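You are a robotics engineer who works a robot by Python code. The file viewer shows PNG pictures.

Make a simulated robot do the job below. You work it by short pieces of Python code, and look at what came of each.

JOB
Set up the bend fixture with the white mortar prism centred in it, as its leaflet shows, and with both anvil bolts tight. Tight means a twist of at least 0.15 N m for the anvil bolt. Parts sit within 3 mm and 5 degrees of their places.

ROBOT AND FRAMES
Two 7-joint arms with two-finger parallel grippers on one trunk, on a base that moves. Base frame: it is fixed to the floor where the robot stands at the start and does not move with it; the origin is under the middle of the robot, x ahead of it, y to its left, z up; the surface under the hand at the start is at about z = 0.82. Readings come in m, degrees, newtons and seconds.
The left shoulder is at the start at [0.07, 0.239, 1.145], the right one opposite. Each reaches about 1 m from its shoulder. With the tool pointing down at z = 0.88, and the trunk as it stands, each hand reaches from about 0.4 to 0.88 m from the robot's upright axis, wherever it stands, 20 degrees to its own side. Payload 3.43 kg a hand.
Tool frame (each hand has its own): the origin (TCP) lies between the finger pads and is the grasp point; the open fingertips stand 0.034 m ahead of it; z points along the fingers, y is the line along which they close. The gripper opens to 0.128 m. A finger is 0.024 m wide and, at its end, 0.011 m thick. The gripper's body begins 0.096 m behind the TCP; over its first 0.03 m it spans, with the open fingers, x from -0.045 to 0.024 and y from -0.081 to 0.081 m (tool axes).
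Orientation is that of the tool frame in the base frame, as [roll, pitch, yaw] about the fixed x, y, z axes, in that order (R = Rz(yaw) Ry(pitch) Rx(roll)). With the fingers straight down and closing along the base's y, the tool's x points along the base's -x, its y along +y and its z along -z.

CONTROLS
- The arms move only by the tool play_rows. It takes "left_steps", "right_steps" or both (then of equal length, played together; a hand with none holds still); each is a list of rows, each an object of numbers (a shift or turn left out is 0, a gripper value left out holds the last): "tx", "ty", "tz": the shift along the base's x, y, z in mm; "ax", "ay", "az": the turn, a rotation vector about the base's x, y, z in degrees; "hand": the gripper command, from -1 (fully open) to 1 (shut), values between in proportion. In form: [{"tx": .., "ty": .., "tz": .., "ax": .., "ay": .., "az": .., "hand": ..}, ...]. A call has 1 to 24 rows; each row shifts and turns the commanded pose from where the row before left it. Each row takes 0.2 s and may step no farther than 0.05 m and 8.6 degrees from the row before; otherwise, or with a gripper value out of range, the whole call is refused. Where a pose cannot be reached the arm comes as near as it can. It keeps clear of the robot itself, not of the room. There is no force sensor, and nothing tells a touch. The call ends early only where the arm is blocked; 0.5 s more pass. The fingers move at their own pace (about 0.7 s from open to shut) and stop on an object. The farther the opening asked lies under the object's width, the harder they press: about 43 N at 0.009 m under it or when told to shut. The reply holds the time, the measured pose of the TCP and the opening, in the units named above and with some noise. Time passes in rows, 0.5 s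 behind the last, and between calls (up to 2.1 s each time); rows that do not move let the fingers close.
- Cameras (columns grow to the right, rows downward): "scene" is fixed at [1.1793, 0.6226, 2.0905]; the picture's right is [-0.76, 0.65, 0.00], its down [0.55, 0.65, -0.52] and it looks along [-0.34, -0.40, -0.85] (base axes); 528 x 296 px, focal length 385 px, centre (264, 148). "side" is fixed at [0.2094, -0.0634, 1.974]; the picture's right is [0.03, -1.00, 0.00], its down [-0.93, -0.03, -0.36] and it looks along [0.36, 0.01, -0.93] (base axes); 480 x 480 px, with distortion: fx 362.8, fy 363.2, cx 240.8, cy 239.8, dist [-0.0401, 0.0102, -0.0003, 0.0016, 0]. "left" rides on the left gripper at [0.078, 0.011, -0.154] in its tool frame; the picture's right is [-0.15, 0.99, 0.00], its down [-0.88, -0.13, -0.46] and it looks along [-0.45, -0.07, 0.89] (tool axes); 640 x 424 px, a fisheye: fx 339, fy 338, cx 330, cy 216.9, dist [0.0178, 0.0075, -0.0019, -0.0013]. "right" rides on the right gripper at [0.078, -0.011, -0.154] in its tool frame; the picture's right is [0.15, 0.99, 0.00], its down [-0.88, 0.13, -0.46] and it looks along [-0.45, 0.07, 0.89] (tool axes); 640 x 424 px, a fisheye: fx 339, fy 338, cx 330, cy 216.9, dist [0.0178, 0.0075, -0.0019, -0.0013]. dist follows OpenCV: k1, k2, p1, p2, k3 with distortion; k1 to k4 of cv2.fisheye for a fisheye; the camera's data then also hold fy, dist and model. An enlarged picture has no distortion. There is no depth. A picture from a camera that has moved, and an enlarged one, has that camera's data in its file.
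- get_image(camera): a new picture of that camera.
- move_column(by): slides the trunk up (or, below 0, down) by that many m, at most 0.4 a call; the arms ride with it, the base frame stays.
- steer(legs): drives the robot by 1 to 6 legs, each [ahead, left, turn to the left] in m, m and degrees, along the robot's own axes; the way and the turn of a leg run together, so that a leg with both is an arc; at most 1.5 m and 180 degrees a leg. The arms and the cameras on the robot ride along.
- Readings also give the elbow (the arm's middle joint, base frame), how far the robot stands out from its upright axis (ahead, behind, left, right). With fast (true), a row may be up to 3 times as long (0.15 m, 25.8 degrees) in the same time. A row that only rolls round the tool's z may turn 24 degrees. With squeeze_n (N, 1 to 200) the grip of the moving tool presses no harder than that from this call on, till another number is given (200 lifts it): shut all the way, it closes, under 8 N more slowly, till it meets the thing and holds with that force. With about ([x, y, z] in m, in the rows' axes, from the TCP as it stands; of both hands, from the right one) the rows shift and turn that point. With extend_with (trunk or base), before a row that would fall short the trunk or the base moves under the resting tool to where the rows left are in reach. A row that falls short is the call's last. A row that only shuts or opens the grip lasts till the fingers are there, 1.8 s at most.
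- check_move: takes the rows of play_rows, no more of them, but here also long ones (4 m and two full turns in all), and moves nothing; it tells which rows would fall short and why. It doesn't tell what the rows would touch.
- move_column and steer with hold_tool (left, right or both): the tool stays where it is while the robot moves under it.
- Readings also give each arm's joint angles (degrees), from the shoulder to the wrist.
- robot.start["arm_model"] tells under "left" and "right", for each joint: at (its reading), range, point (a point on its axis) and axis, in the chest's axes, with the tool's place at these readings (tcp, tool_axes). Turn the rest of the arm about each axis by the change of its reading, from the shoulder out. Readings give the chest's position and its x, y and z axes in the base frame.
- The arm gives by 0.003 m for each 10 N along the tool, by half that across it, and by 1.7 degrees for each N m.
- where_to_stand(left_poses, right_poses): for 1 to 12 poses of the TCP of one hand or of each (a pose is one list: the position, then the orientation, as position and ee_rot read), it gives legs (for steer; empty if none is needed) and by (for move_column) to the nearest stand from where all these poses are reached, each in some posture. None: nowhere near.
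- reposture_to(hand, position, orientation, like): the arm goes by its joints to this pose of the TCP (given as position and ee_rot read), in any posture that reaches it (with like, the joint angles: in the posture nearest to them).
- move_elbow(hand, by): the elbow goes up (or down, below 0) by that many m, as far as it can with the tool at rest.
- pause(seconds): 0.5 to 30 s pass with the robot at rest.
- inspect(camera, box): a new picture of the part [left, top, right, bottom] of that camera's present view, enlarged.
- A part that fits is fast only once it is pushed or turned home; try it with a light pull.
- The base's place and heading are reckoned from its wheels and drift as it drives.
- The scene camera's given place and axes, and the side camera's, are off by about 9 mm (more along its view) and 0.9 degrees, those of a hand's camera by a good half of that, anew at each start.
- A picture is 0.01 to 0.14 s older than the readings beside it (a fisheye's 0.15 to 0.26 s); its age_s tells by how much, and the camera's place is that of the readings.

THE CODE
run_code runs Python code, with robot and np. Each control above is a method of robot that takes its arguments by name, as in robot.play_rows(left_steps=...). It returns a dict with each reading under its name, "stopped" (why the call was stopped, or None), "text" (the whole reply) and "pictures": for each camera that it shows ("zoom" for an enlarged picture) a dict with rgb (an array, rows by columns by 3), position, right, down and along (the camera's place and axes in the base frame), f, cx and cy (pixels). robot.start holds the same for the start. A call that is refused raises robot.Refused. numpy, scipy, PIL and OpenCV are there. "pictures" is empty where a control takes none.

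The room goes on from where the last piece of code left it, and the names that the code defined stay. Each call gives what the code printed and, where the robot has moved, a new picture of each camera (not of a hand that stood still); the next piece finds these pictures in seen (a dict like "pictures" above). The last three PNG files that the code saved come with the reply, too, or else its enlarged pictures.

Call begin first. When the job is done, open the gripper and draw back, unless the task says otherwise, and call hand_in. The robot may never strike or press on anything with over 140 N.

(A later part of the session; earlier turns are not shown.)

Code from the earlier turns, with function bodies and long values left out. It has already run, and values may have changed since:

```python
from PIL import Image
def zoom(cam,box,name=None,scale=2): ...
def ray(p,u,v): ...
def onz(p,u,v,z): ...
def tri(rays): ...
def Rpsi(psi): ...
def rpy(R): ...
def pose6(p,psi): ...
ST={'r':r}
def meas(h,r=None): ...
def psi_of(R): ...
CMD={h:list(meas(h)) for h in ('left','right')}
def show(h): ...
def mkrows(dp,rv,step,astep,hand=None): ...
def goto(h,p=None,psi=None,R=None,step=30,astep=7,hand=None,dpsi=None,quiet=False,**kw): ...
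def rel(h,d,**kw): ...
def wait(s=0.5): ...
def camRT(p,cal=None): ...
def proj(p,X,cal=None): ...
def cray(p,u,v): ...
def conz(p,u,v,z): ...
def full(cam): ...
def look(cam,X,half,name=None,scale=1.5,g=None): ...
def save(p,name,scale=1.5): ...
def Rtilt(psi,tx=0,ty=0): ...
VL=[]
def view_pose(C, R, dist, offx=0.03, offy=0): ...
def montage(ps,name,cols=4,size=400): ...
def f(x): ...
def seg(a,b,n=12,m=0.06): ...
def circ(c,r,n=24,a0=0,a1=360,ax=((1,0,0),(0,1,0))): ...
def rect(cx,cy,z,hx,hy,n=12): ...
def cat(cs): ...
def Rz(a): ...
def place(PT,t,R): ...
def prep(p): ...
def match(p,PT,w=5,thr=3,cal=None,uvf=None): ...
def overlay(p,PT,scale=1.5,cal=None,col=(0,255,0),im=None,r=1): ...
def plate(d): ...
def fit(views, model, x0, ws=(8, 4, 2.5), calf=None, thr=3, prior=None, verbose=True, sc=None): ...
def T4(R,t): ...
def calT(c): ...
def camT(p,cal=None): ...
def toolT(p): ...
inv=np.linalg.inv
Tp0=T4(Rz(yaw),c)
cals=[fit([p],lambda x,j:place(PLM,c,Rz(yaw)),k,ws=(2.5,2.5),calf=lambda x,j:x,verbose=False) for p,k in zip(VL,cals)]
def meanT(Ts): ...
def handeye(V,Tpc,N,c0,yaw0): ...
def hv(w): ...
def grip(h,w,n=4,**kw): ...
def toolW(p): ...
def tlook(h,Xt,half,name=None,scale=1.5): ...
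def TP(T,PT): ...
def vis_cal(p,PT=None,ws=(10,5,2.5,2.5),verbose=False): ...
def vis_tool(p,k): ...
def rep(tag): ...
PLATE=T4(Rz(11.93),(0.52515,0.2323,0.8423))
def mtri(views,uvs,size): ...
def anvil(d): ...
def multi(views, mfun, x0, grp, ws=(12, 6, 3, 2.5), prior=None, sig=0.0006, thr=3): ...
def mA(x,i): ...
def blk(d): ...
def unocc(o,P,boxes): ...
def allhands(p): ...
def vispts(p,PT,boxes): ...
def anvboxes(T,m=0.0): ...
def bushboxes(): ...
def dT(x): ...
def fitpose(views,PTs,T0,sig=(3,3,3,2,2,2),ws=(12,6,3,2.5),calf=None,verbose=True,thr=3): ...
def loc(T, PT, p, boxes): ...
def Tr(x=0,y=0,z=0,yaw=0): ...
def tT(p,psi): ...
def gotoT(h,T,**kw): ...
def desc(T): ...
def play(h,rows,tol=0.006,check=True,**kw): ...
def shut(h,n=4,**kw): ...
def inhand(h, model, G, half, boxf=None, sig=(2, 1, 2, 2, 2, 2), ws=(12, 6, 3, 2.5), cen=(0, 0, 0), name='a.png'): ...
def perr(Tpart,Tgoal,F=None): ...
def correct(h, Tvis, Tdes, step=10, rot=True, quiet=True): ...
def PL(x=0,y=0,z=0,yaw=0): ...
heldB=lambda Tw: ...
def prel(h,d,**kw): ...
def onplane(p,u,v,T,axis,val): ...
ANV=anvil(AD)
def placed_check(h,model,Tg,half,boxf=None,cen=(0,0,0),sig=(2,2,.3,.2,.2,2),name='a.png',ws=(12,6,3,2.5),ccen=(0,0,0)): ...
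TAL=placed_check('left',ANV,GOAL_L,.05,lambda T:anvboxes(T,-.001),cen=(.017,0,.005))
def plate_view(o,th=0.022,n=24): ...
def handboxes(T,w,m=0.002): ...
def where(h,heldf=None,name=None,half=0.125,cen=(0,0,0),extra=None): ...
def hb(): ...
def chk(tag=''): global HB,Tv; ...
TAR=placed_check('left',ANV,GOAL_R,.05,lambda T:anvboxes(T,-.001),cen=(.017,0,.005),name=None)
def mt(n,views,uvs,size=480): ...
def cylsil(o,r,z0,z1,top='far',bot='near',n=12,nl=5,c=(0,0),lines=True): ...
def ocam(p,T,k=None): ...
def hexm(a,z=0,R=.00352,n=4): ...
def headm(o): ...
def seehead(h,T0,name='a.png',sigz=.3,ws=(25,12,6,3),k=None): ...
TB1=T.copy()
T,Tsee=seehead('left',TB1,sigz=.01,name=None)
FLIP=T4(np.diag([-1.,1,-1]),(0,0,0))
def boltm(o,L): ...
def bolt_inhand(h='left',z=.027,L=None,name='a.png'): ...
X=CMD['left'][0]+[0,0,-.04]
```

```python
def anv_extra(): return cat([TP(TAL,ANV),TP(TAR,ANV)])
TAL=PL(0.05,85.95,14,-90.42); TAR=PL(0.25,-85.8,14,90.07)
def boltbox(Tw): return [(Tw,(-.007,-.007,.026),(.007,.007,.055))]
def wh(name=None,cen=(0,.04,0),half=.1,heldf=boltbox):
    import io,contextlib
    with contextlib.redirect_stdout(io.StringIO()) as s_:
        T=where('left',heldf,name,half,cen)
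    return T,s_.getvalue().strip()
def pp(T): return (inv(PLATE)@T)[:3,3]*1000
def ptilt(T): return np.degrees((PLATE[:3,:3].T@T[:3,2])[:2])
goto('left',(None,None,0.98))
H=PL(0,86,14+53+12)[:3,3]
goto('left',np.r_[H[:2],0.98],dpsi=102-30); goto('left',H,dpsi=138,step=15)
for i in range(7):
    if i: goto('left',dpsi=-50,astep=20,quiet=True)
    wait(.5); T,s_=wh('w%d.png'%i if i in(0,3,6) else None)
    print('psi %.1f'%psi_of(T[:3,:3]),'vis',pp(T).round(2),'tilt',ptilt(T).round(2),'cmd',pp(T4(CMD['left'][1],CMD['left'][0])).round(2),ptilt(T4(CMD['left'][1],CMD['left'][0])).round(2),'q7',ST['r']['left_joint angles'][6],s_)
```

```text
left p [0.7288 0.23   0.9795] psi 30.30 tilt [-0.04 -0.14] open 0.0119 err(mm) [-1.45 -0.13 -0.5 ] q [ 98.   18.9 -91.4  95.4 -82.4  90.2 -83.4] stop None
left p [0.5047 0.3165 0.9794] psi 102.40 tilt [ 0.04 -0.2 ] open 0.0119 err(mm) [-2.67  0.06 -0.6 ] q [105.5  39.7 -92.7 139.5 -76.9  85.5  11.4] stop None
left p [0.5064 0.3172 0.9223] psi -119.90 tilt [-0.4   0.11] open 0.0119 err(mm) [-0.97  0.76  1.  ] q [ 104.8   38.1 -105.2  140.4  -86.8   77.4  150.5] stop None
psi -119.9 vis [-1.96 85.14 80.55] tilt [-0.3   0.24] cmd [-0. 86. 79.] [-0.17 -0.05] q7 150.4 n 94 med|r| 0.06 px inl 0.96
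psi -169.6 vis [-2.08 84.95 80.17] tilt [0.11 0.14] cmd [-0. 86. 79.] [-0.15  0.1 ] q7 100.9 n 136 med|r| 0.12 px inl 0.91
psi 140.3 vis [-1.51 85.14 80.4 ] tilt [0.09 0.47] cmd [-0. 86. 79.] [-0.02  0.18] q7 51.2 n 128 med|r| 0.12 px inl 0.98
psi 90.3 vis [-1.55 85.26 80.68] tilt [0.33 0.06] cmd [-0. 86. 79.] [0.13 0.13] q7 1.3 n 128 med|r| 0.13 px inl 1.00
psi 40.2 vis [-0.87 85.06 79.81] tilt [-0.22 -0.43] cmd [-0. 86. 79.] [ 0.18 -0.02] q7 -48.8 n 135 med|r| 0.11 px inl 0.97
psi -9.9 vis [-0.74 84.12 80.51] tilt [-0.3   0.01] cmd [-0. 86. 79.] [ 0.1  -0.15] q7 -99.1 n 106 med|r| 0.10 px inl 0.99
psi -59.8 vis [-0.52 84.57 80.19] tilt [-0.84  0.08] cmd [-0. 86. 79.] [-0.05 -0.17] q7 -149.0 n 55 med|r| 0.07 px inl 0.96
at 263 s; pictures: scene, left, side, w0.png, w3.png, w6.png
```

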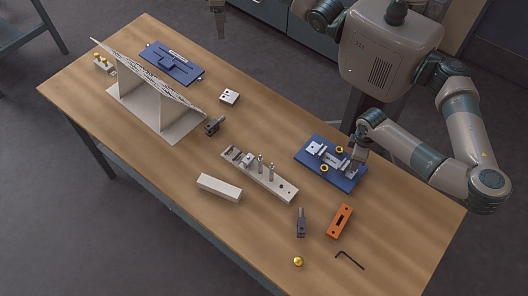

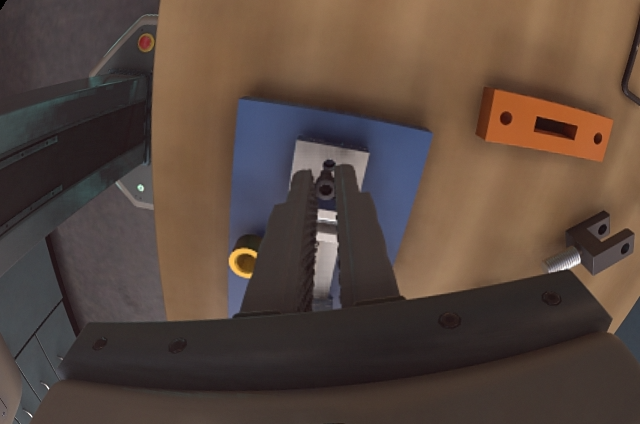

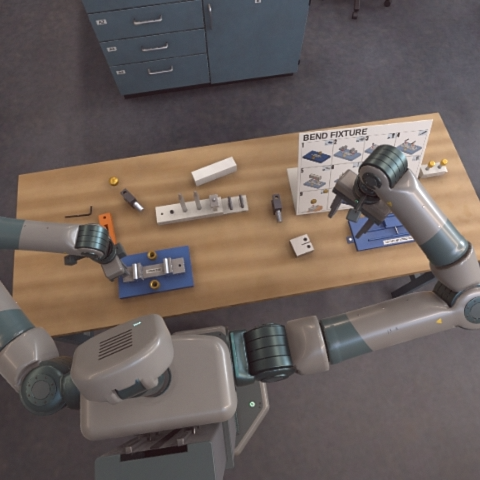

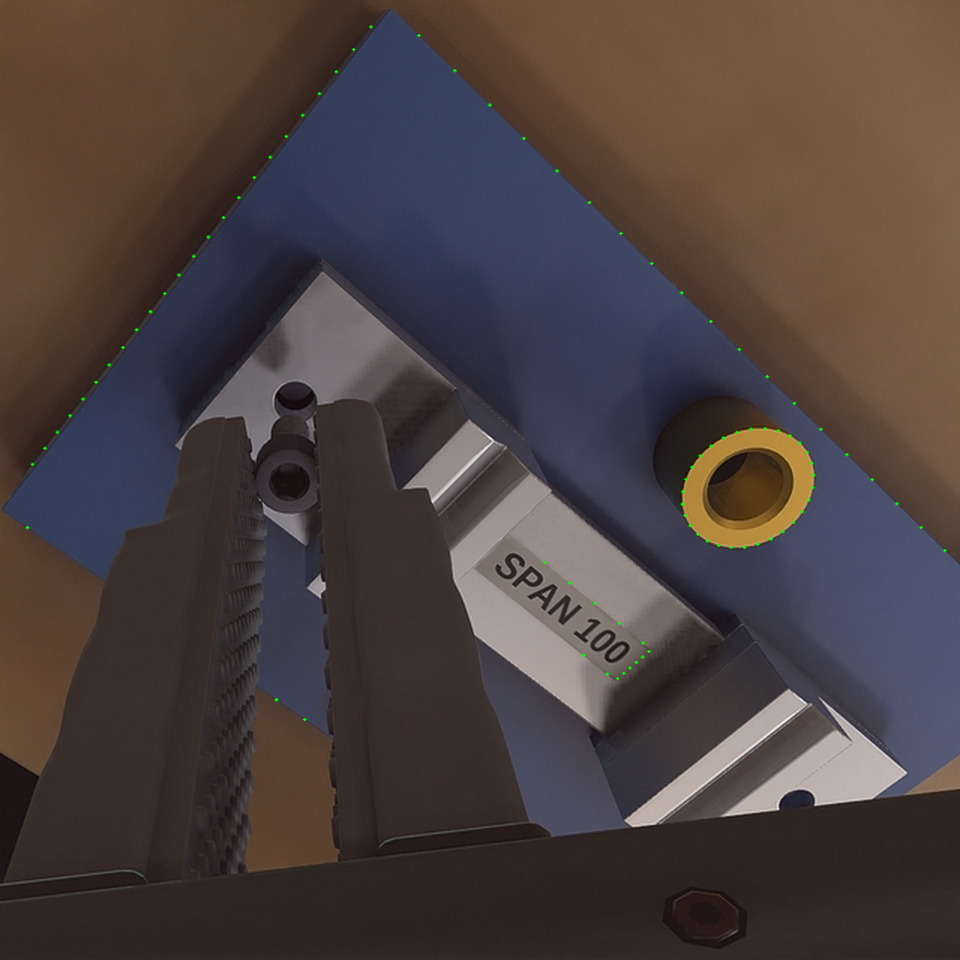

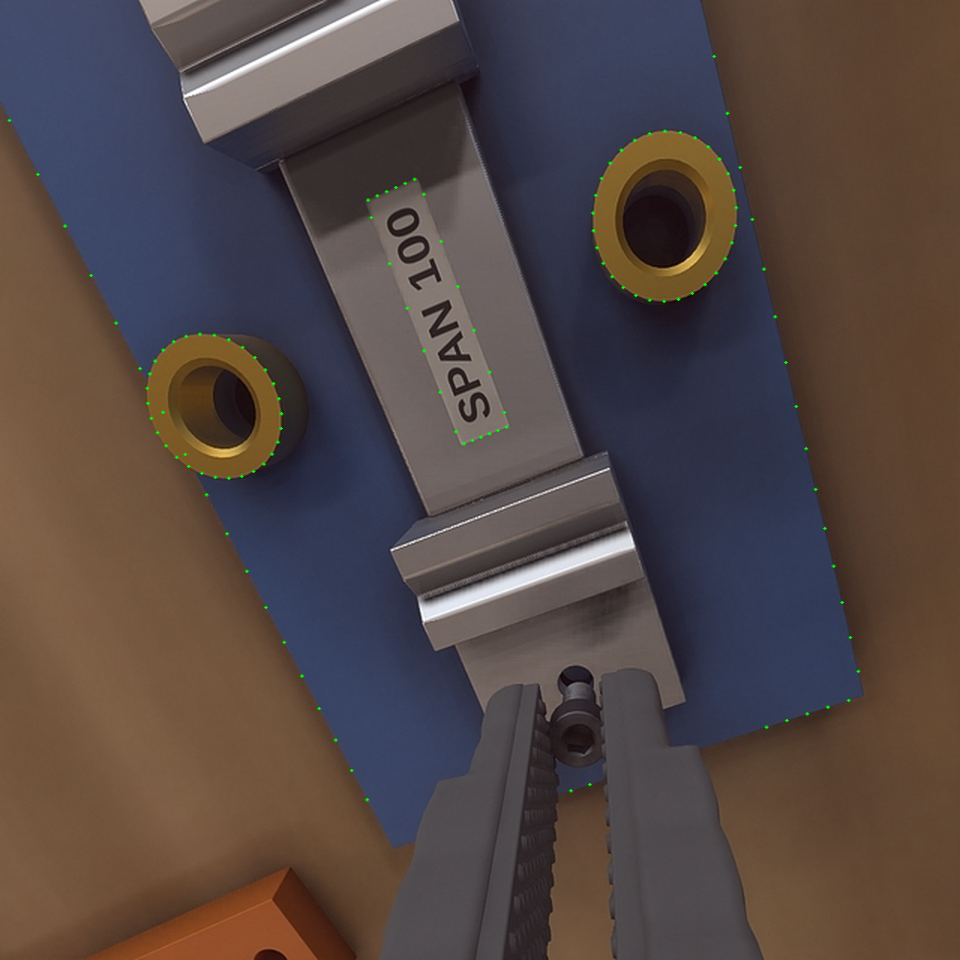

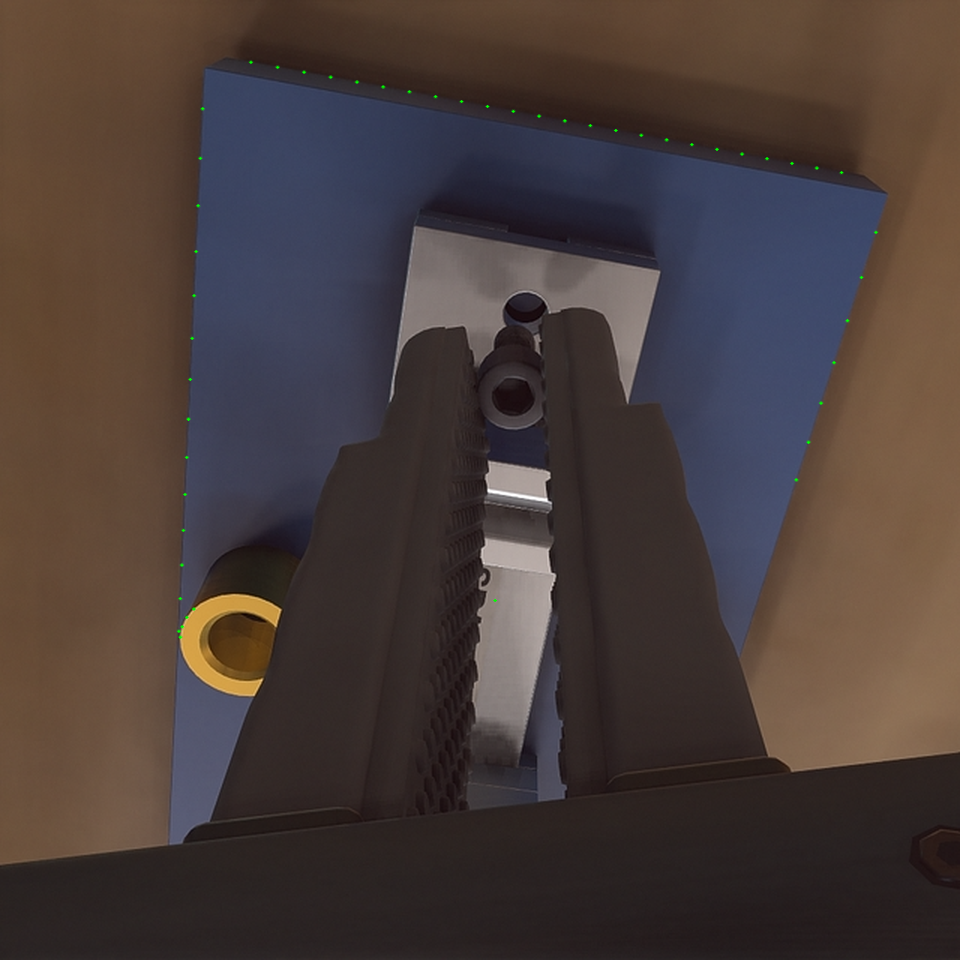

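```python
goto('left',dpsi=252,astep=20,quiet=True); goto('left',psi=192); wait(.5)
hd,tip=bolt_inhand(L=.018,name=None)
def tipP(T): return (inv(PLATE)@T@np.r_[tip,1])[:3]*1000
def servo_tip(xy,z,n=1,tolxy=0.25,step=4,cen=(0,.04,0)):
    for i in range(n):
        T,s_=wh(cen=cen); d=np.r_[xy,z]-tipP(T)
        if i and np.linalg.norm(d[:2])<tolxy and abs(d[2])<1: break
        prel('left',d,step=step); wait(.5)
    T,s_=wh(cen=cen); print('tip',tipP(T).round(2),'tilt',ptilt(T).round(2),s_); return T
servo_tip((0,86),21); servo_tip((0,86),17.5,3)
p=tlook('left',(0,0,.05),.02,'a.png')
```

```text
left p [0.5076 0.3165 0.9236] psi -168.20 tilt [0.04 0.31] open 0.0119 err(mm) [0.23 0.06 2.3 ] q [ 104.5   38.2 -103.8  140.5  -86.6   78.5  102.5] stop None
head in tool [-0.0011 -0.072  26.9998] tip [-0.0028  0.0385 52.9998]
tip [-0.83 85.55 20.79] tilt [ 0.4  -0.02] n 133 med|r| 0.11 px inl 0.97
tip [ 0.51 86.5  17.35] tilt [ 0.46 -0.14] n 135 med|r| 0.15 px inl 0.97
at 272 s; pictures: scene, left, side, a.png
```

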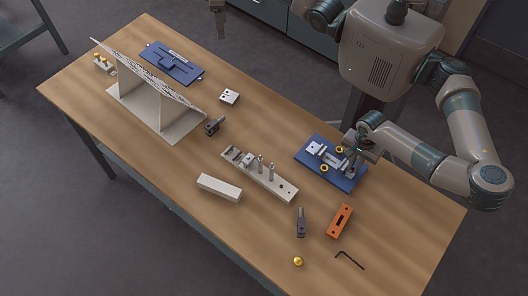

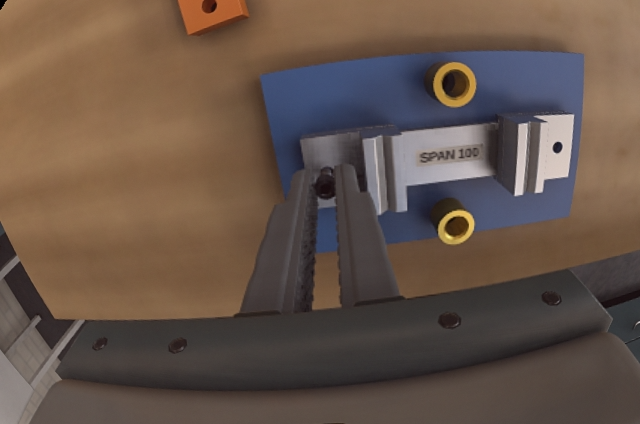

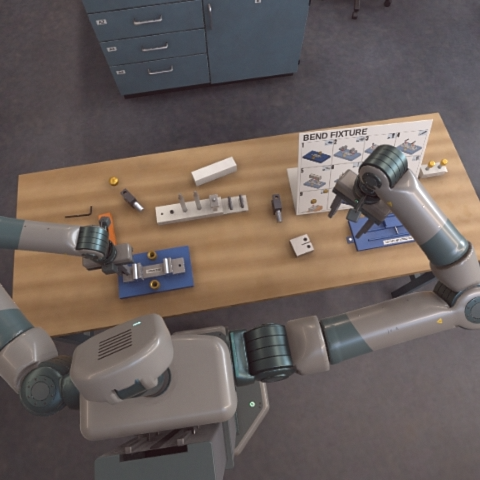

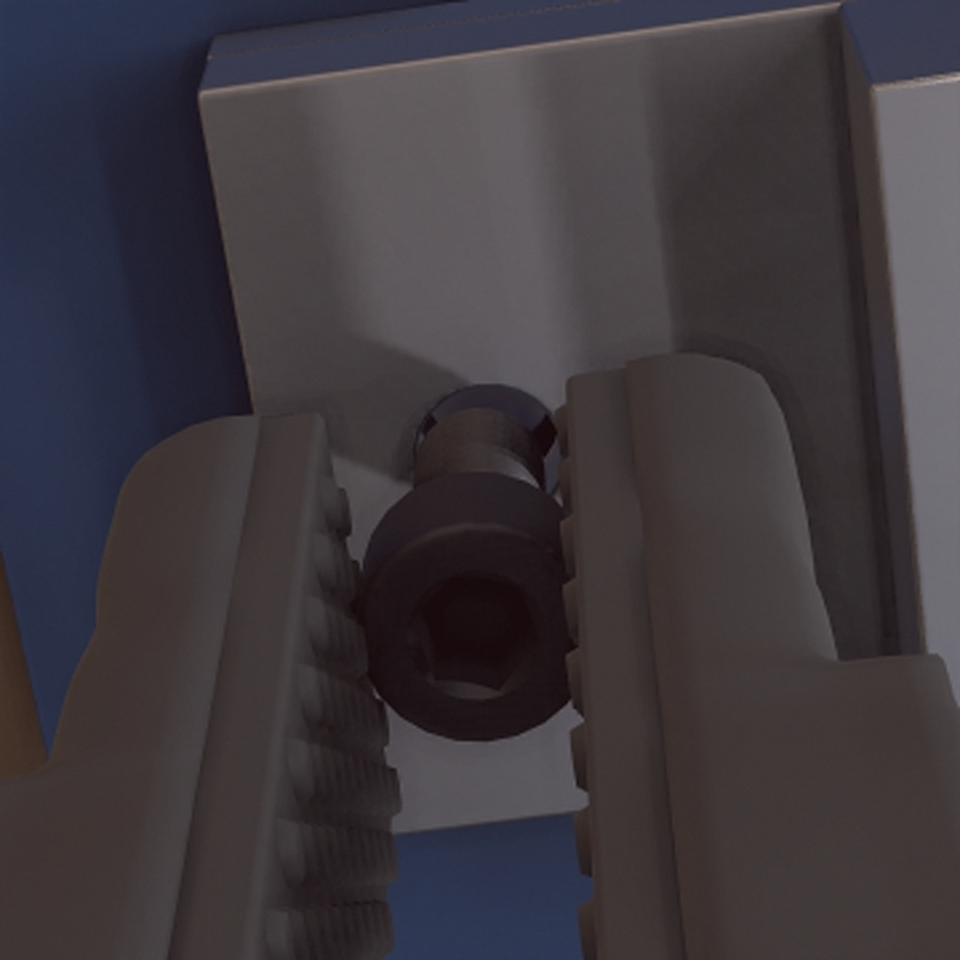

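```python
def stepdown(xy,dz,gain=0.7,cen=(0,.04,0),step=2.5,T=None):
    if T is None: T,s_=wh(cen=cen)
    d=np.array(xy)-tipP(T)[:2]
    prel('left',np.r_[d*gain,-dz],step=step); wait(.5)
    T,s_=wh(cen=cen); print('tip',tipP(T).round(2),'tilt',ptilt(T).round(2),'cmd-vis',(pp(T4(CMD['left'][1],CMD['left'][0]))-pp(T)).round(2),s_); return T
T=stepdown((0,86),2); T=stepdown((0,86),3,T=T); T=stepdown((0,86),4,T=T)
p=tlook('left',(0,0,.04),.02,'a.png')
```

```text
tip [-0.03 85.8  15.74] tilt [ 0.44 -0.13] cmd-vis [ 2.39  1.22 -0.88] n 135 med|r| 0.12 px inl 0.97
tip [ 0.07 86.4  13.16] tilt [ 0.45 -0.09] cmd-vis [ 2.31  0.79 -1.3 ] n 134 med|r| 0.13 px inl 0.98
tip [-0.62 86.46  8.64] tilt [ 0.42 -0.09] cmd-vis [ 2.92  0.45 -0.78] n 133 med|r| 0.12 px inl 0.99
at 275 s; pictures: scene, left, side, a.png
```

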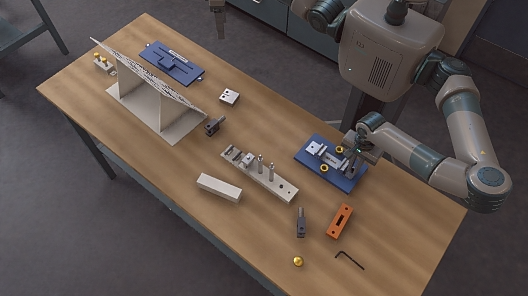

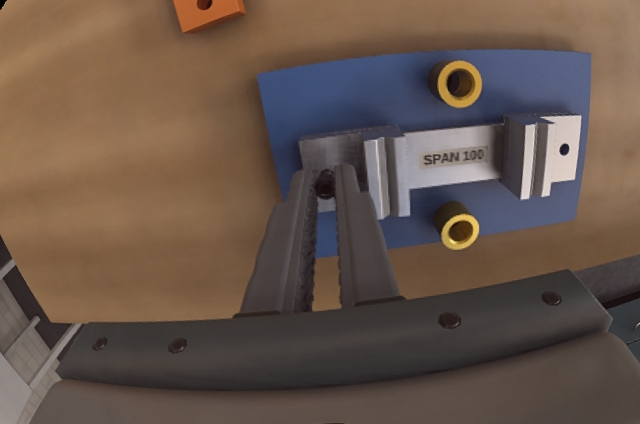

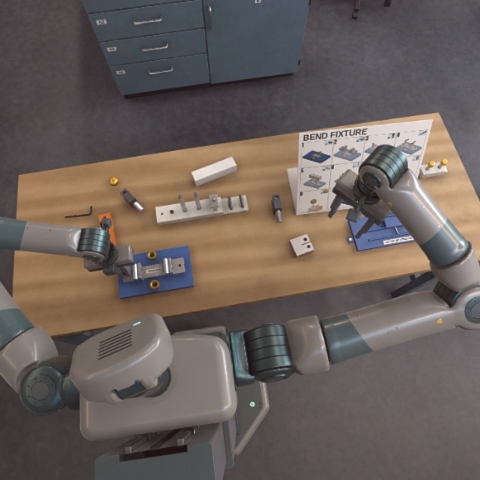

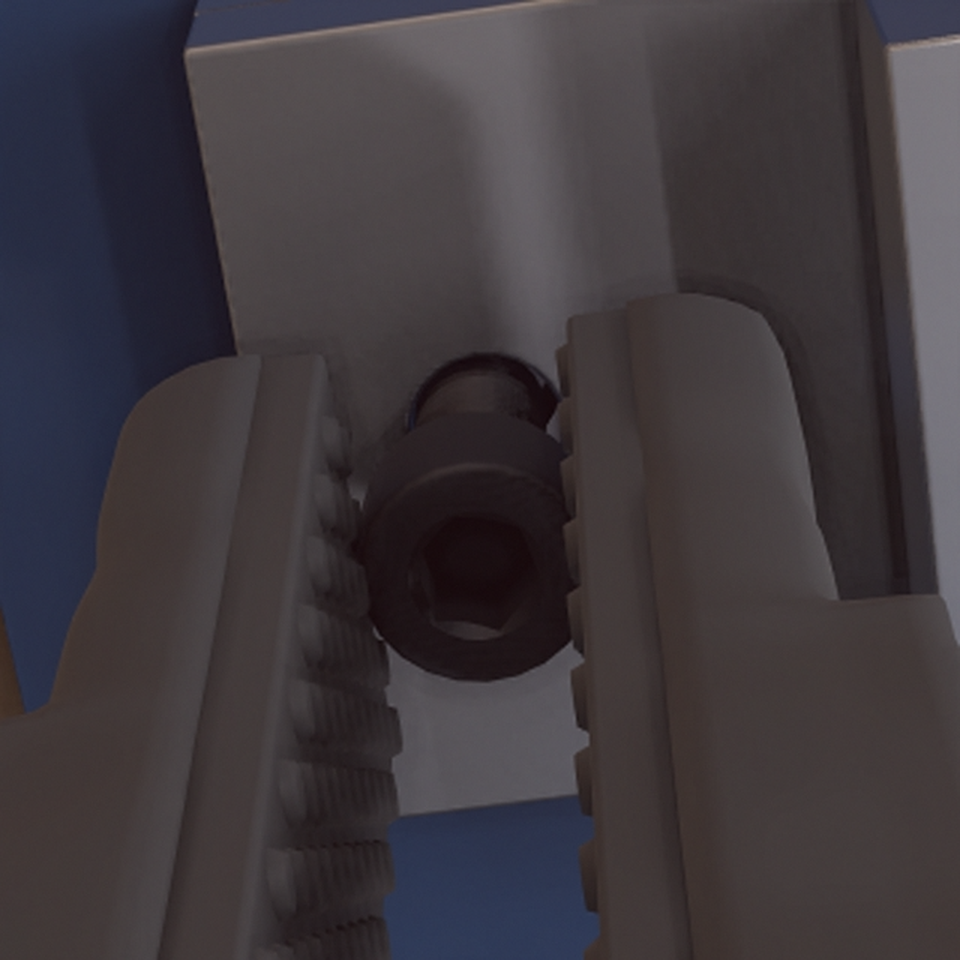

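```python
for dz in (3,2.5,1.5,1.5,1.2):
    T=stepdown((0,86),dz,gain=.5,T=T)
p=tlook('left',(0,0,.04),.02,'a.png')
```

```text
tip [ 0.51 85.6   5.2 ] tilt [ 0.5  -0.19] cmd-vis [ 2.17  0.99 -0.33] n 136 med|r| 0.14 px inl 0.96
tip [-0.02 85.65  2.75] tilt [ 0.45 -0.12] cmd-vis [ 2.4   1.2  -0.38] n 135 med|r| 0.15 px inl 0.97
tip [ 0.06 86.22  1.61] tilt [ 0.5  -0.14] cmd-vis [ 2.38  0.79 -0.75] n 134 med|r| 0.12 px inl 0.99
tip [-0.09 86.01  0.36] tilt [ 0.34 -0.23] cmd-vis [ 2.35  0.81 -0.99] n 133 med|r| 0.16 px inl 0.96
tip [-0.1  86.02  0.36] tilt [ 0.4  -0.14] cmd-vis [ 2.45  0.88 -2.2 ] n 132 med|r| 0.15 px inl 0.98
at 281 s; pictures: scene, left, side, a.png
```

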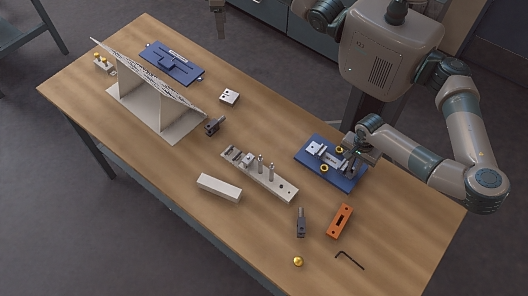

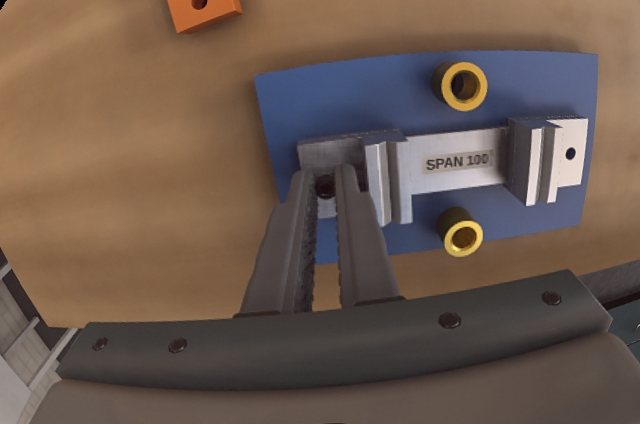

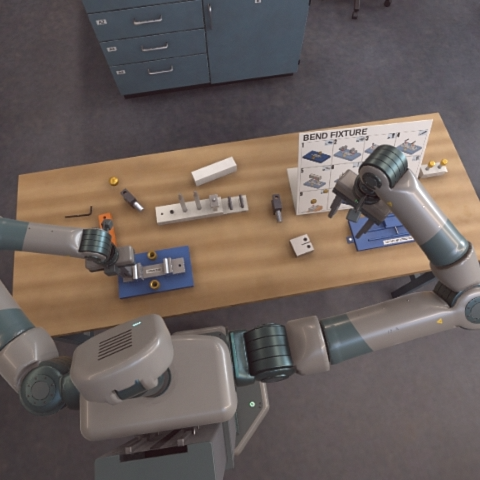

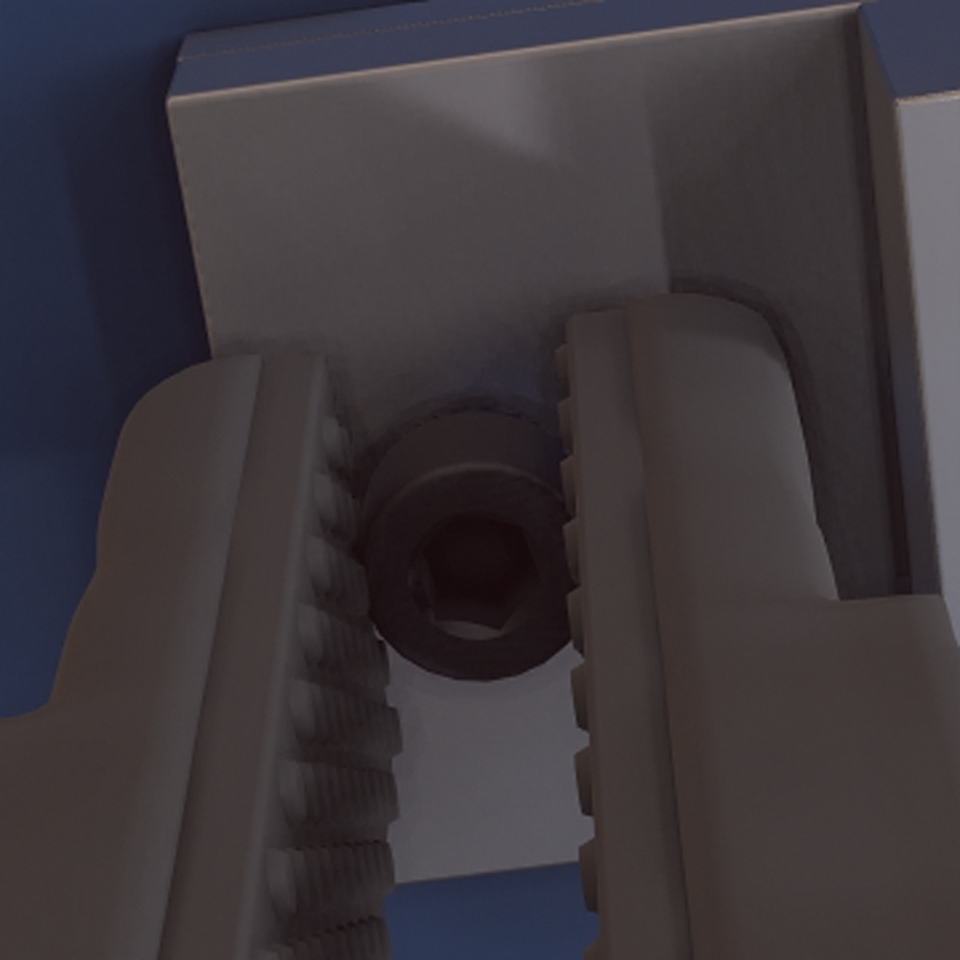

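```python
def cmdT(h='left'): return T4(CMD[h][1],CMD[h][0])
def spin(dpsi,dxyz=(0,0,0),astep=15,**kw):
    return play('left',mkrows(PLATE[:3,:3]@np.array(dxyz,float)/1000,np.array([0,0,float(dpsi)]),10,astep),**kw)
def status(cen=(0,.04,0),tag=''):
    wait(.5); T,s_=wh(cen=cen); p,k=ST['vp']
    print(tag,'psi %.2f'%psi_of(T[:3,:3]),'cmdpsi %.2f'%psi_of(CMD['left'][1]),'tip',tipP(T).round(2),'tilt',ptilt(T).round(2),'cmd-vis',(pp(cmdT())-pp(T)).round(2),'read-vis',(pp(toolW(p))-pp(T)).round(1),'open',ST['r']['left_opening'],s_); return T
spin(48); status()
ims=[tlook('left',(0,0,.03),.014)]
for i in range(3):
    spin(-100,(-.35,0,-.35)); T=status(); ims.append(tlook('left',(0,0,.03),.014))
def bright(p,g=0.6):
    return Image.fromarray((255*(p['rgb']/255.)**g).astype(np.uint8))
montage([bright(p) for p in ims],'a.png',4,400)
```

```text
psi -120.17 cmdpsi -120.00 tip [ 0.26 87.51  1.68] tilt [0.1 1.8] cmd-vis [ 1.85  1.2  -3.5 ] read-vis [ 0.6  0.6 -1. ] open 0.0124 n 87 med|r| 0.15 px inl 0.97
 psi 139.61 cmdpsi 140.00 tip [ 0.26 85.59 -0.95] tilt [0.06 0.05] cmd-vis [ 1.41  1.5  -1.24] read-vis [0.7 0.3 0.1] open 0.0124 n 125 med|r| 0.11 px inl 0.97
 psi 39.50 cmdpsi 40.00 tip [-0.68 85.99 -1.41] tilt [-0.58 -0.28] cmd-vis [ 1.42  0.85 -1.13] read-vis [ 1.  -0.3  0.4] open 0.0124 n 131 med|r| 0.10 px inl 0.98
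 psi -60.50 cmdpsi -60.00 tip [-0.28 87.6  -1.34] tilt [-0.47  0.28] cmd-vis [ 0.83 -0.27 -1.55] read-vis [ 0.5 -1.2  1.2] open 0.0124 n 53 med|r| 0.11 px inl 0.98
at 290 s; pictures: scene, left, side, a.png
```

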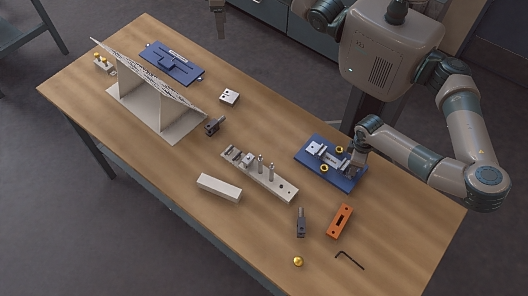

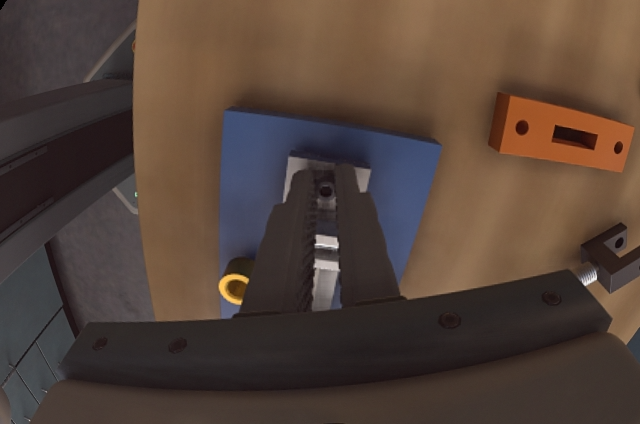

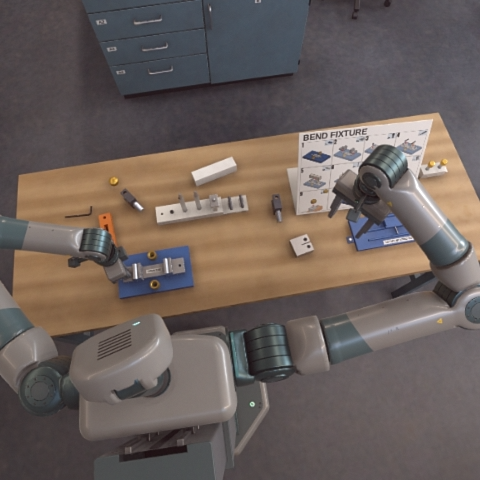

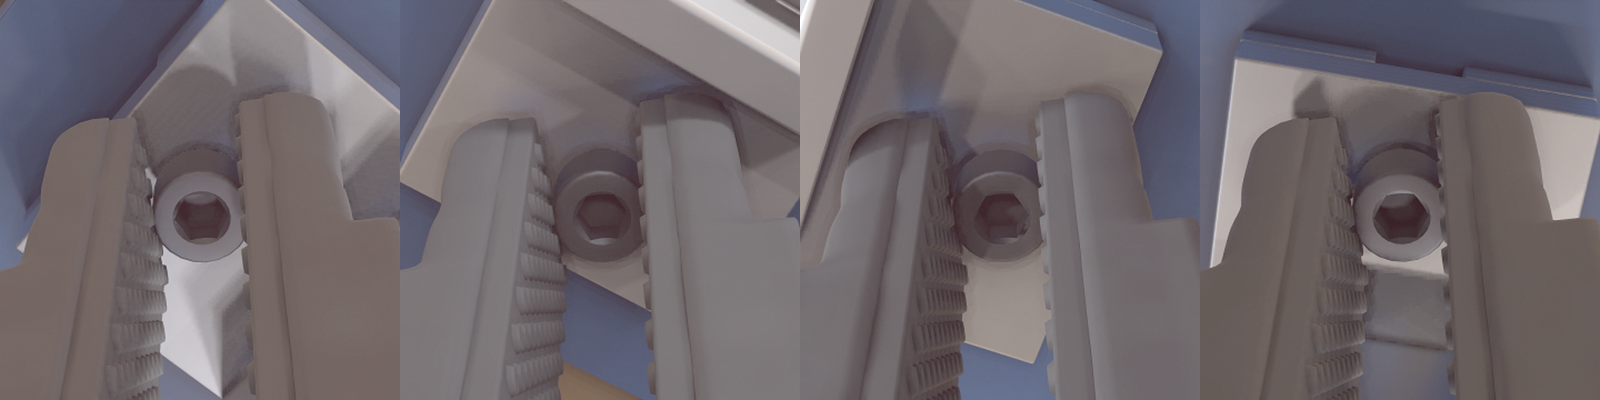

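```python
p,k=ST['vp']
# plate thickness from this view: fit with top edges only, then bottom edge
o=camRT(p)[1]
def plate_view(o,th=None,n=24):
    th=PTH if th is None else th
    o=(inv(PLATE)@np.r_[o,1])[:3]; hx,hy=.07,.12; cs=[]
    for ax,s,h in((0,-1,hx),(0,1,hx),(1,-1,hy),(1,1,hy)):
        a,b=((s*hx,-hy),(s*hx,hy)) if ax==0 else ((-hx,s*hy),(hx,s*hy))
        out=s*o[ax]-h
        if out<=0: cs.append(seg(a+(0,),b+(0,),n,.03))
        elif out<0.006: pass
        else: cs.append(seg(a+(-th,),b+(-th,),n,.03))
    cs+=[circ((0,s*.086,0),.0042,16) for s in(-1,1)]+[circ((s*.05,0,.022),.014,30) for s in(-1,1)]+rect(0,0,.0072,.006,.025,6)
    return cat(cs)
for i in (5,):
    pv,kv=VL[i],cals[i]
    for th0 in (.016,.019,.022):
        print(th0,fit([pv],lambda x,j:TP(Tp0,seg((-.07,-.12,-x[0]),(-.07,.12,-x[0]),30)),[th0],ws=(3,2),calf=lambda x,j:kv,thr=1))
print(onplane(p,226/1.5,55/1.5,PLATE,1,.12))
save(p,'b.png')
grip('left',0.0165); show('left')
spin(150,(.5,0,.3),astep=22); T=status(); 
def headz(cen,hole,z0,name='a.png'):
    p0,k=ST['vp']; T0=PL(hole[0],hole[1],z0); p=look('left',T0[:3,3],.018); o=ocam(p,T0,k)
    hm=loc(T0,cat([circ((0,0,-.0002),.0063,40)]),p,allhands(p))
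    T,x=fitpose([p],[hm],T0,sig=(.01,.01,3,.01,.01,.01),ws=(14,8,4,3),calf=lambda x,i:k,verbose=False,thr=1)
    if name:
        q=dict(p); q['rgb']=np.array(bright(p)); overlay(q,TP(T,hm),1.5,k).save(name)
    print('head top z',pp(T).round(2)); return pp(T)[2],p
headz((0,.04,0),(0,86),24.7);
```

```text
n 30 med|r| 0.05 px inl 1.00
0.016 [0.0183]
n 30 med|r| 0.04 px inl 1.00
0.019 [0.0183]
n 30 med|r| 0.04 px inl 1.00
0.022 [0.0183]
[-70.6086 120.     -20.5136]
left p [0.5082 0.3171 0.8948] psi -60.20 tilt [-0.14  0.04] open 0.0162 err(mm) [ 0.13 -0.58  2.39] q [ 102.6   37.9 -108.2  140.1  -91.4   75.7 -149.4] stop None
Traceback (most recent call last):
  File "code52", line 5, in status
    wait(.5); T,s_=wh(cen=cen); p,k=ST['vp']
                   ~~^^^^^^^^^
  File "code48", line 7, in wh
    T=where('left',heldf,name,half,cen)
  File "code38", line 26, in where
    M=TP(PLATE,plate_view(camRT(p)[1]))
               ~~~~~~~~~~^^^^^^^^^^^^^
  File "code53", line 5, in plate_view
    th=PTH if th is None else th
       ^^^
NameError: name 'PTH' is not defined
at 294 s; pictures: scene, left, side, b.png
```

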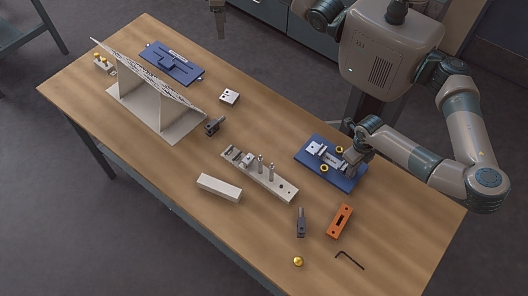

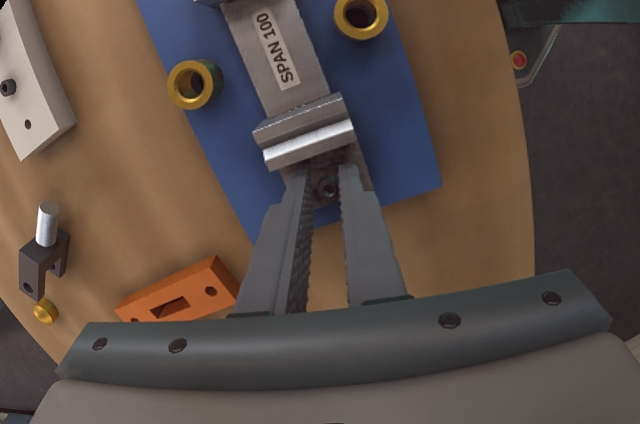

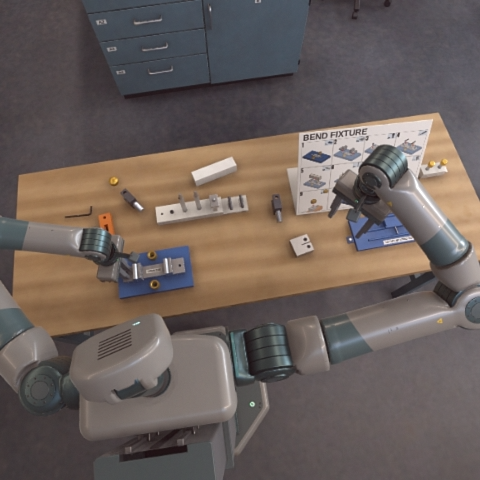

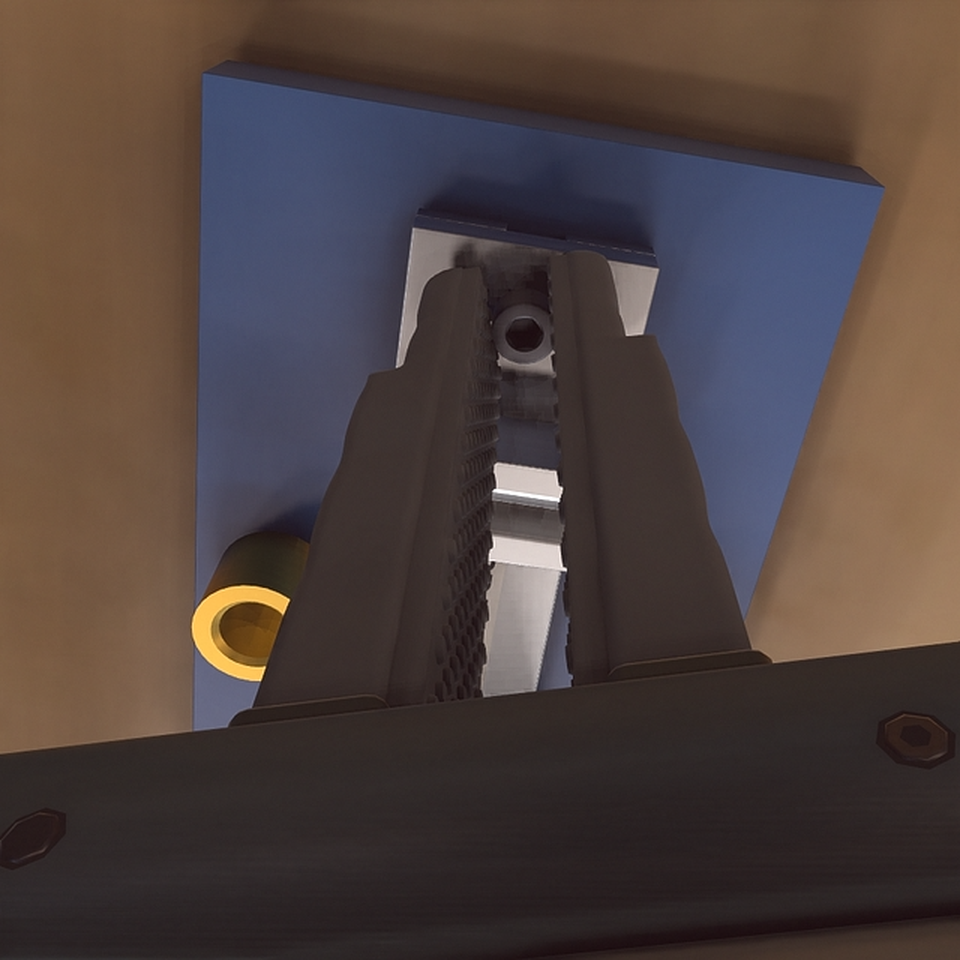

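```python
PTH=0.0182
T=status()
def headz(cen,hole,z0,name='a.png'):
    p0,k=ST['vp']; T0=PL(hole[0],hole[1],z0); p=look('left',T0[:3,3],.018); o=ocam(p,T0,k)
    hm=loc(T0,cat([circ((0,0,-.0002),.0063,40)]),p,allhands(p))
    T,x=fitpose([p],[hm],T0,sig=(.01,.01,3,.01,.01,.01),ws=(14,8,4,3),calf=lambda x,i:k,verbose=False,thr=1)
    if name:
        q=dict(p); q['rgb']=np.array(bright(p)); overlay(q,TP(T,hm),1.5,k).save(name)
    print('head top z',pp(T).round(2)); return pp(T)[2],p
headz((0,.04,0),(0,86),24.7,'a.png')
spin(102,(.5,0,0),astep=22); T=status(); headz((0,.04,0),(0,86),24.7,'b.png');
```

```text
psi 89.64 cmdpsi 90.00 tip [ 1.32 85.87 -1.76] tilt [-0.24 -0.12] cmd-vis [-0.14  1.1  -0.83] read-vis [0.9 0.2 0.8] open 0.0162 n 127 med|r| 0.13 px inl 0.97
head top z [ 0.   86.   26.33]
 psi -168.09 cmdpsi -168.00 tip [ 1.56 85.87 -1.43] tilt [0.2  0.37] cmd-vis [ 0.56  1.5  -1.16] read-vis [ 0.1 -0.8  0.5] open 0.0162 n 110 med|r| 0.10 px inl 0.99
head top z [-0.   86.   26.32]
at 296 s; pictures: scene, left, side, a.png, b.png
```

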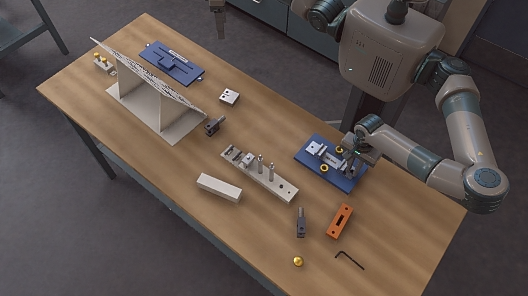

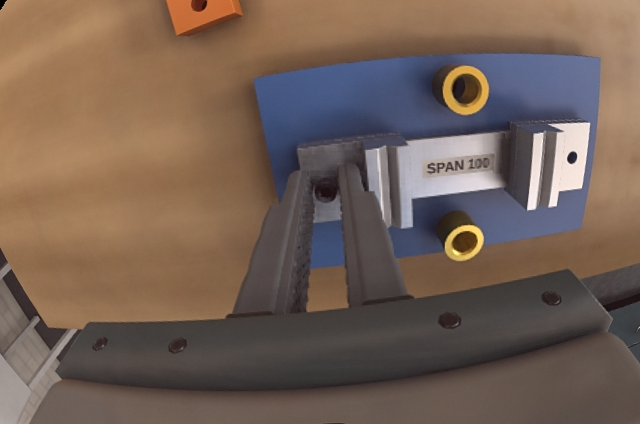

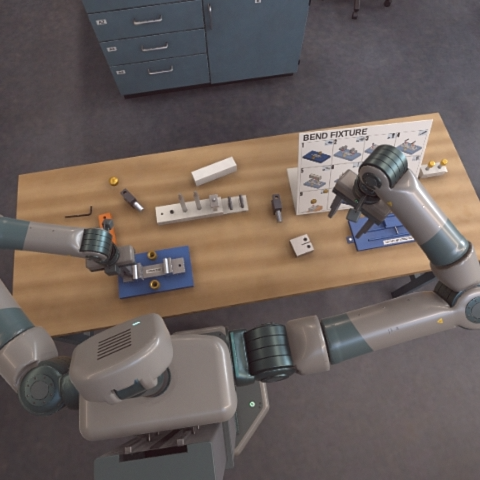

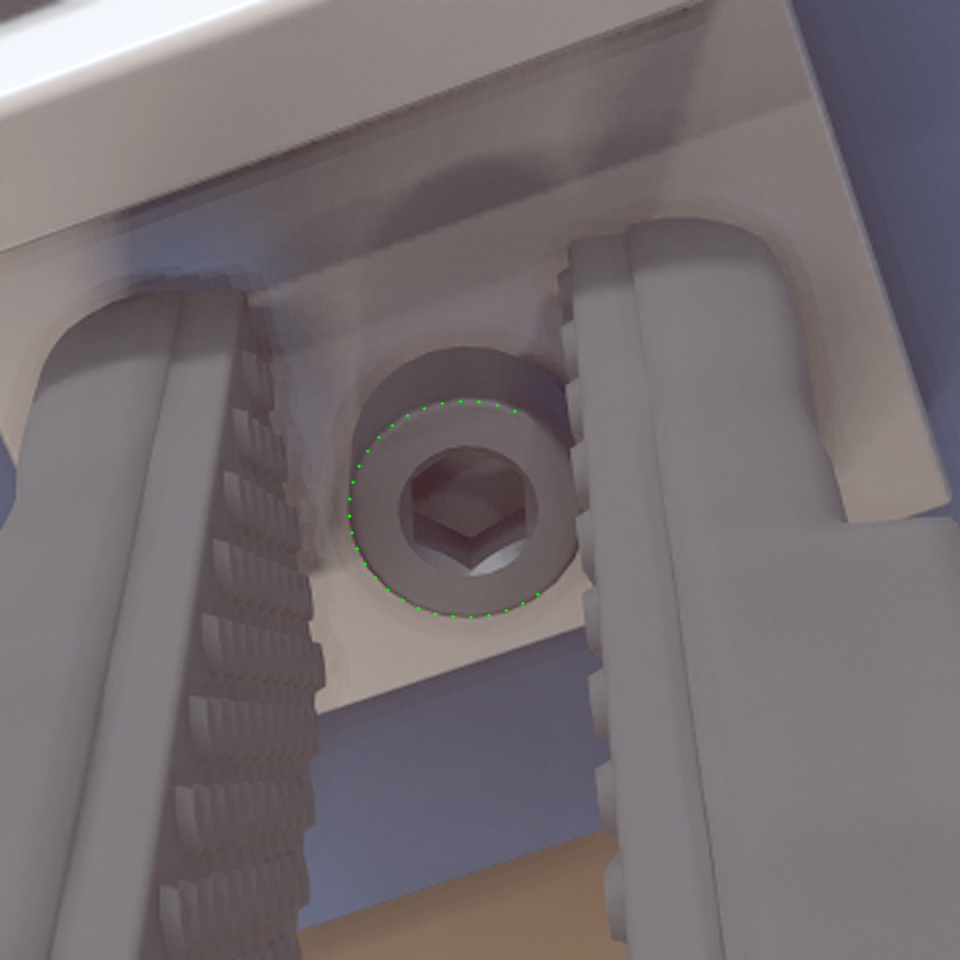

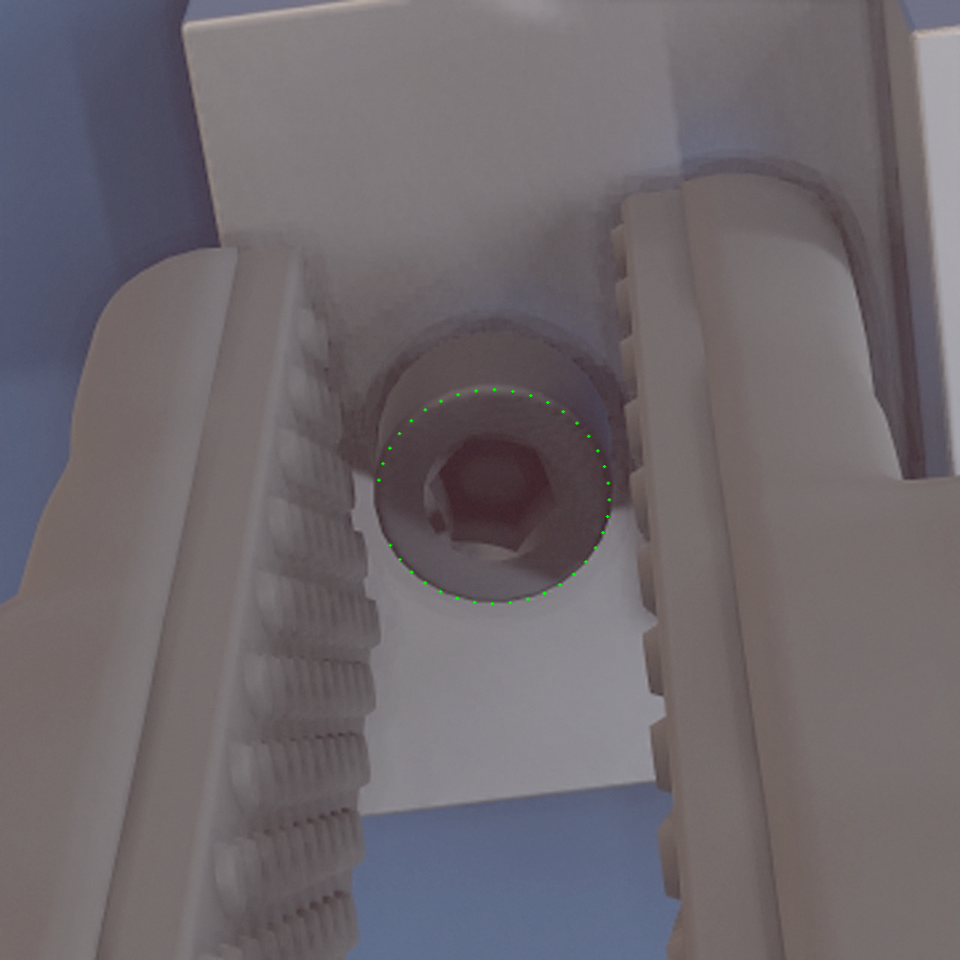

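```python
spin(48,(-1.3,0,0.8),astep=16); T=status()
shut('left',n=3,squeeze_n=30); T=status()
prel('left',(0,0,-1.0))
for i in range(3):
    spin(-100,(-.2,0,-.35),astep=12); T=status(); headz((0,.04,0),(0,86),26,None)
grip('left',0.0165); spin(150,(.3,0,0.5),astep=22); T=status(); headz((0,.04,0),(0,86),25.5,'a.png');
```

```text
psi -120.18 cmdpsi -120.00 tip [-0.1  86.75  1.41] tilt [0.24 1.07] cmd-vis [ 0.98  1.28 -3.19] read-vis [ 0.9  0.6 -2.6] open 0.0162 n 88 med|r| 0.13 px inl 0.91
 psi -120.20 cmdpsi -120.00 tip [-0.2  86.8   1.16] tilt [0.26 1.3 ] cmd-vis [ 1.11  1.45 -2.93] read-vis [ 1.4 -0.4 -1.7] open 0.012 n 90 med|r| 0.16 px inl 0.89
 psi 139.70 cmdpsi 140.00 tip [-0.19 86.28 -0.99] tilt [0.15 0.1 ] cmd-vis [ 0.74  0.86 -2.15] read-vis [-1.4  0.2 -0.7] open 0.012 n 127 med|r| 0.13 px inl 0.98
head top z [ 0.   86.   26.01]
 psi 39.57 cmdpsi 40.00 tip [ 0.15 86.29 -1.35] tilt [-0.26 -0.16] cmd-vis [-0.16  0.66 -2.14] read-vis [-0.   0.3 -0.2] open 0.012 n 109 med|r| 0.09 px inl 0.97
head top z [-0.   86.   25.58]
 psi -60.04 cmdpsi -60.00 tip [ 0.01 86.12 -1.43] tilt [-0.5   0.05] cmd-vis [-0.39  1.   -2.4 ] read-vis [ 1.  -2.  -0.2] open 0.0119 n 58 med|r| 0.16 px inl 1.00
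head top z [-0.   86.   25.08]
 psi 89.97 cmdpsi 90.00 tip [ 0.5  86.17  0.51] tilt [-0.21 -0.09] cmd-vis [-0.38  0.82 -3.85] read-vis [ 0.1  0.1 -0.8] open 0.0162 n 128 med|r| 0.14 px inl 0.98
head top z [ 0.   86.   25.28]
at 312 s; pictures: scene, left, side, a.png
```

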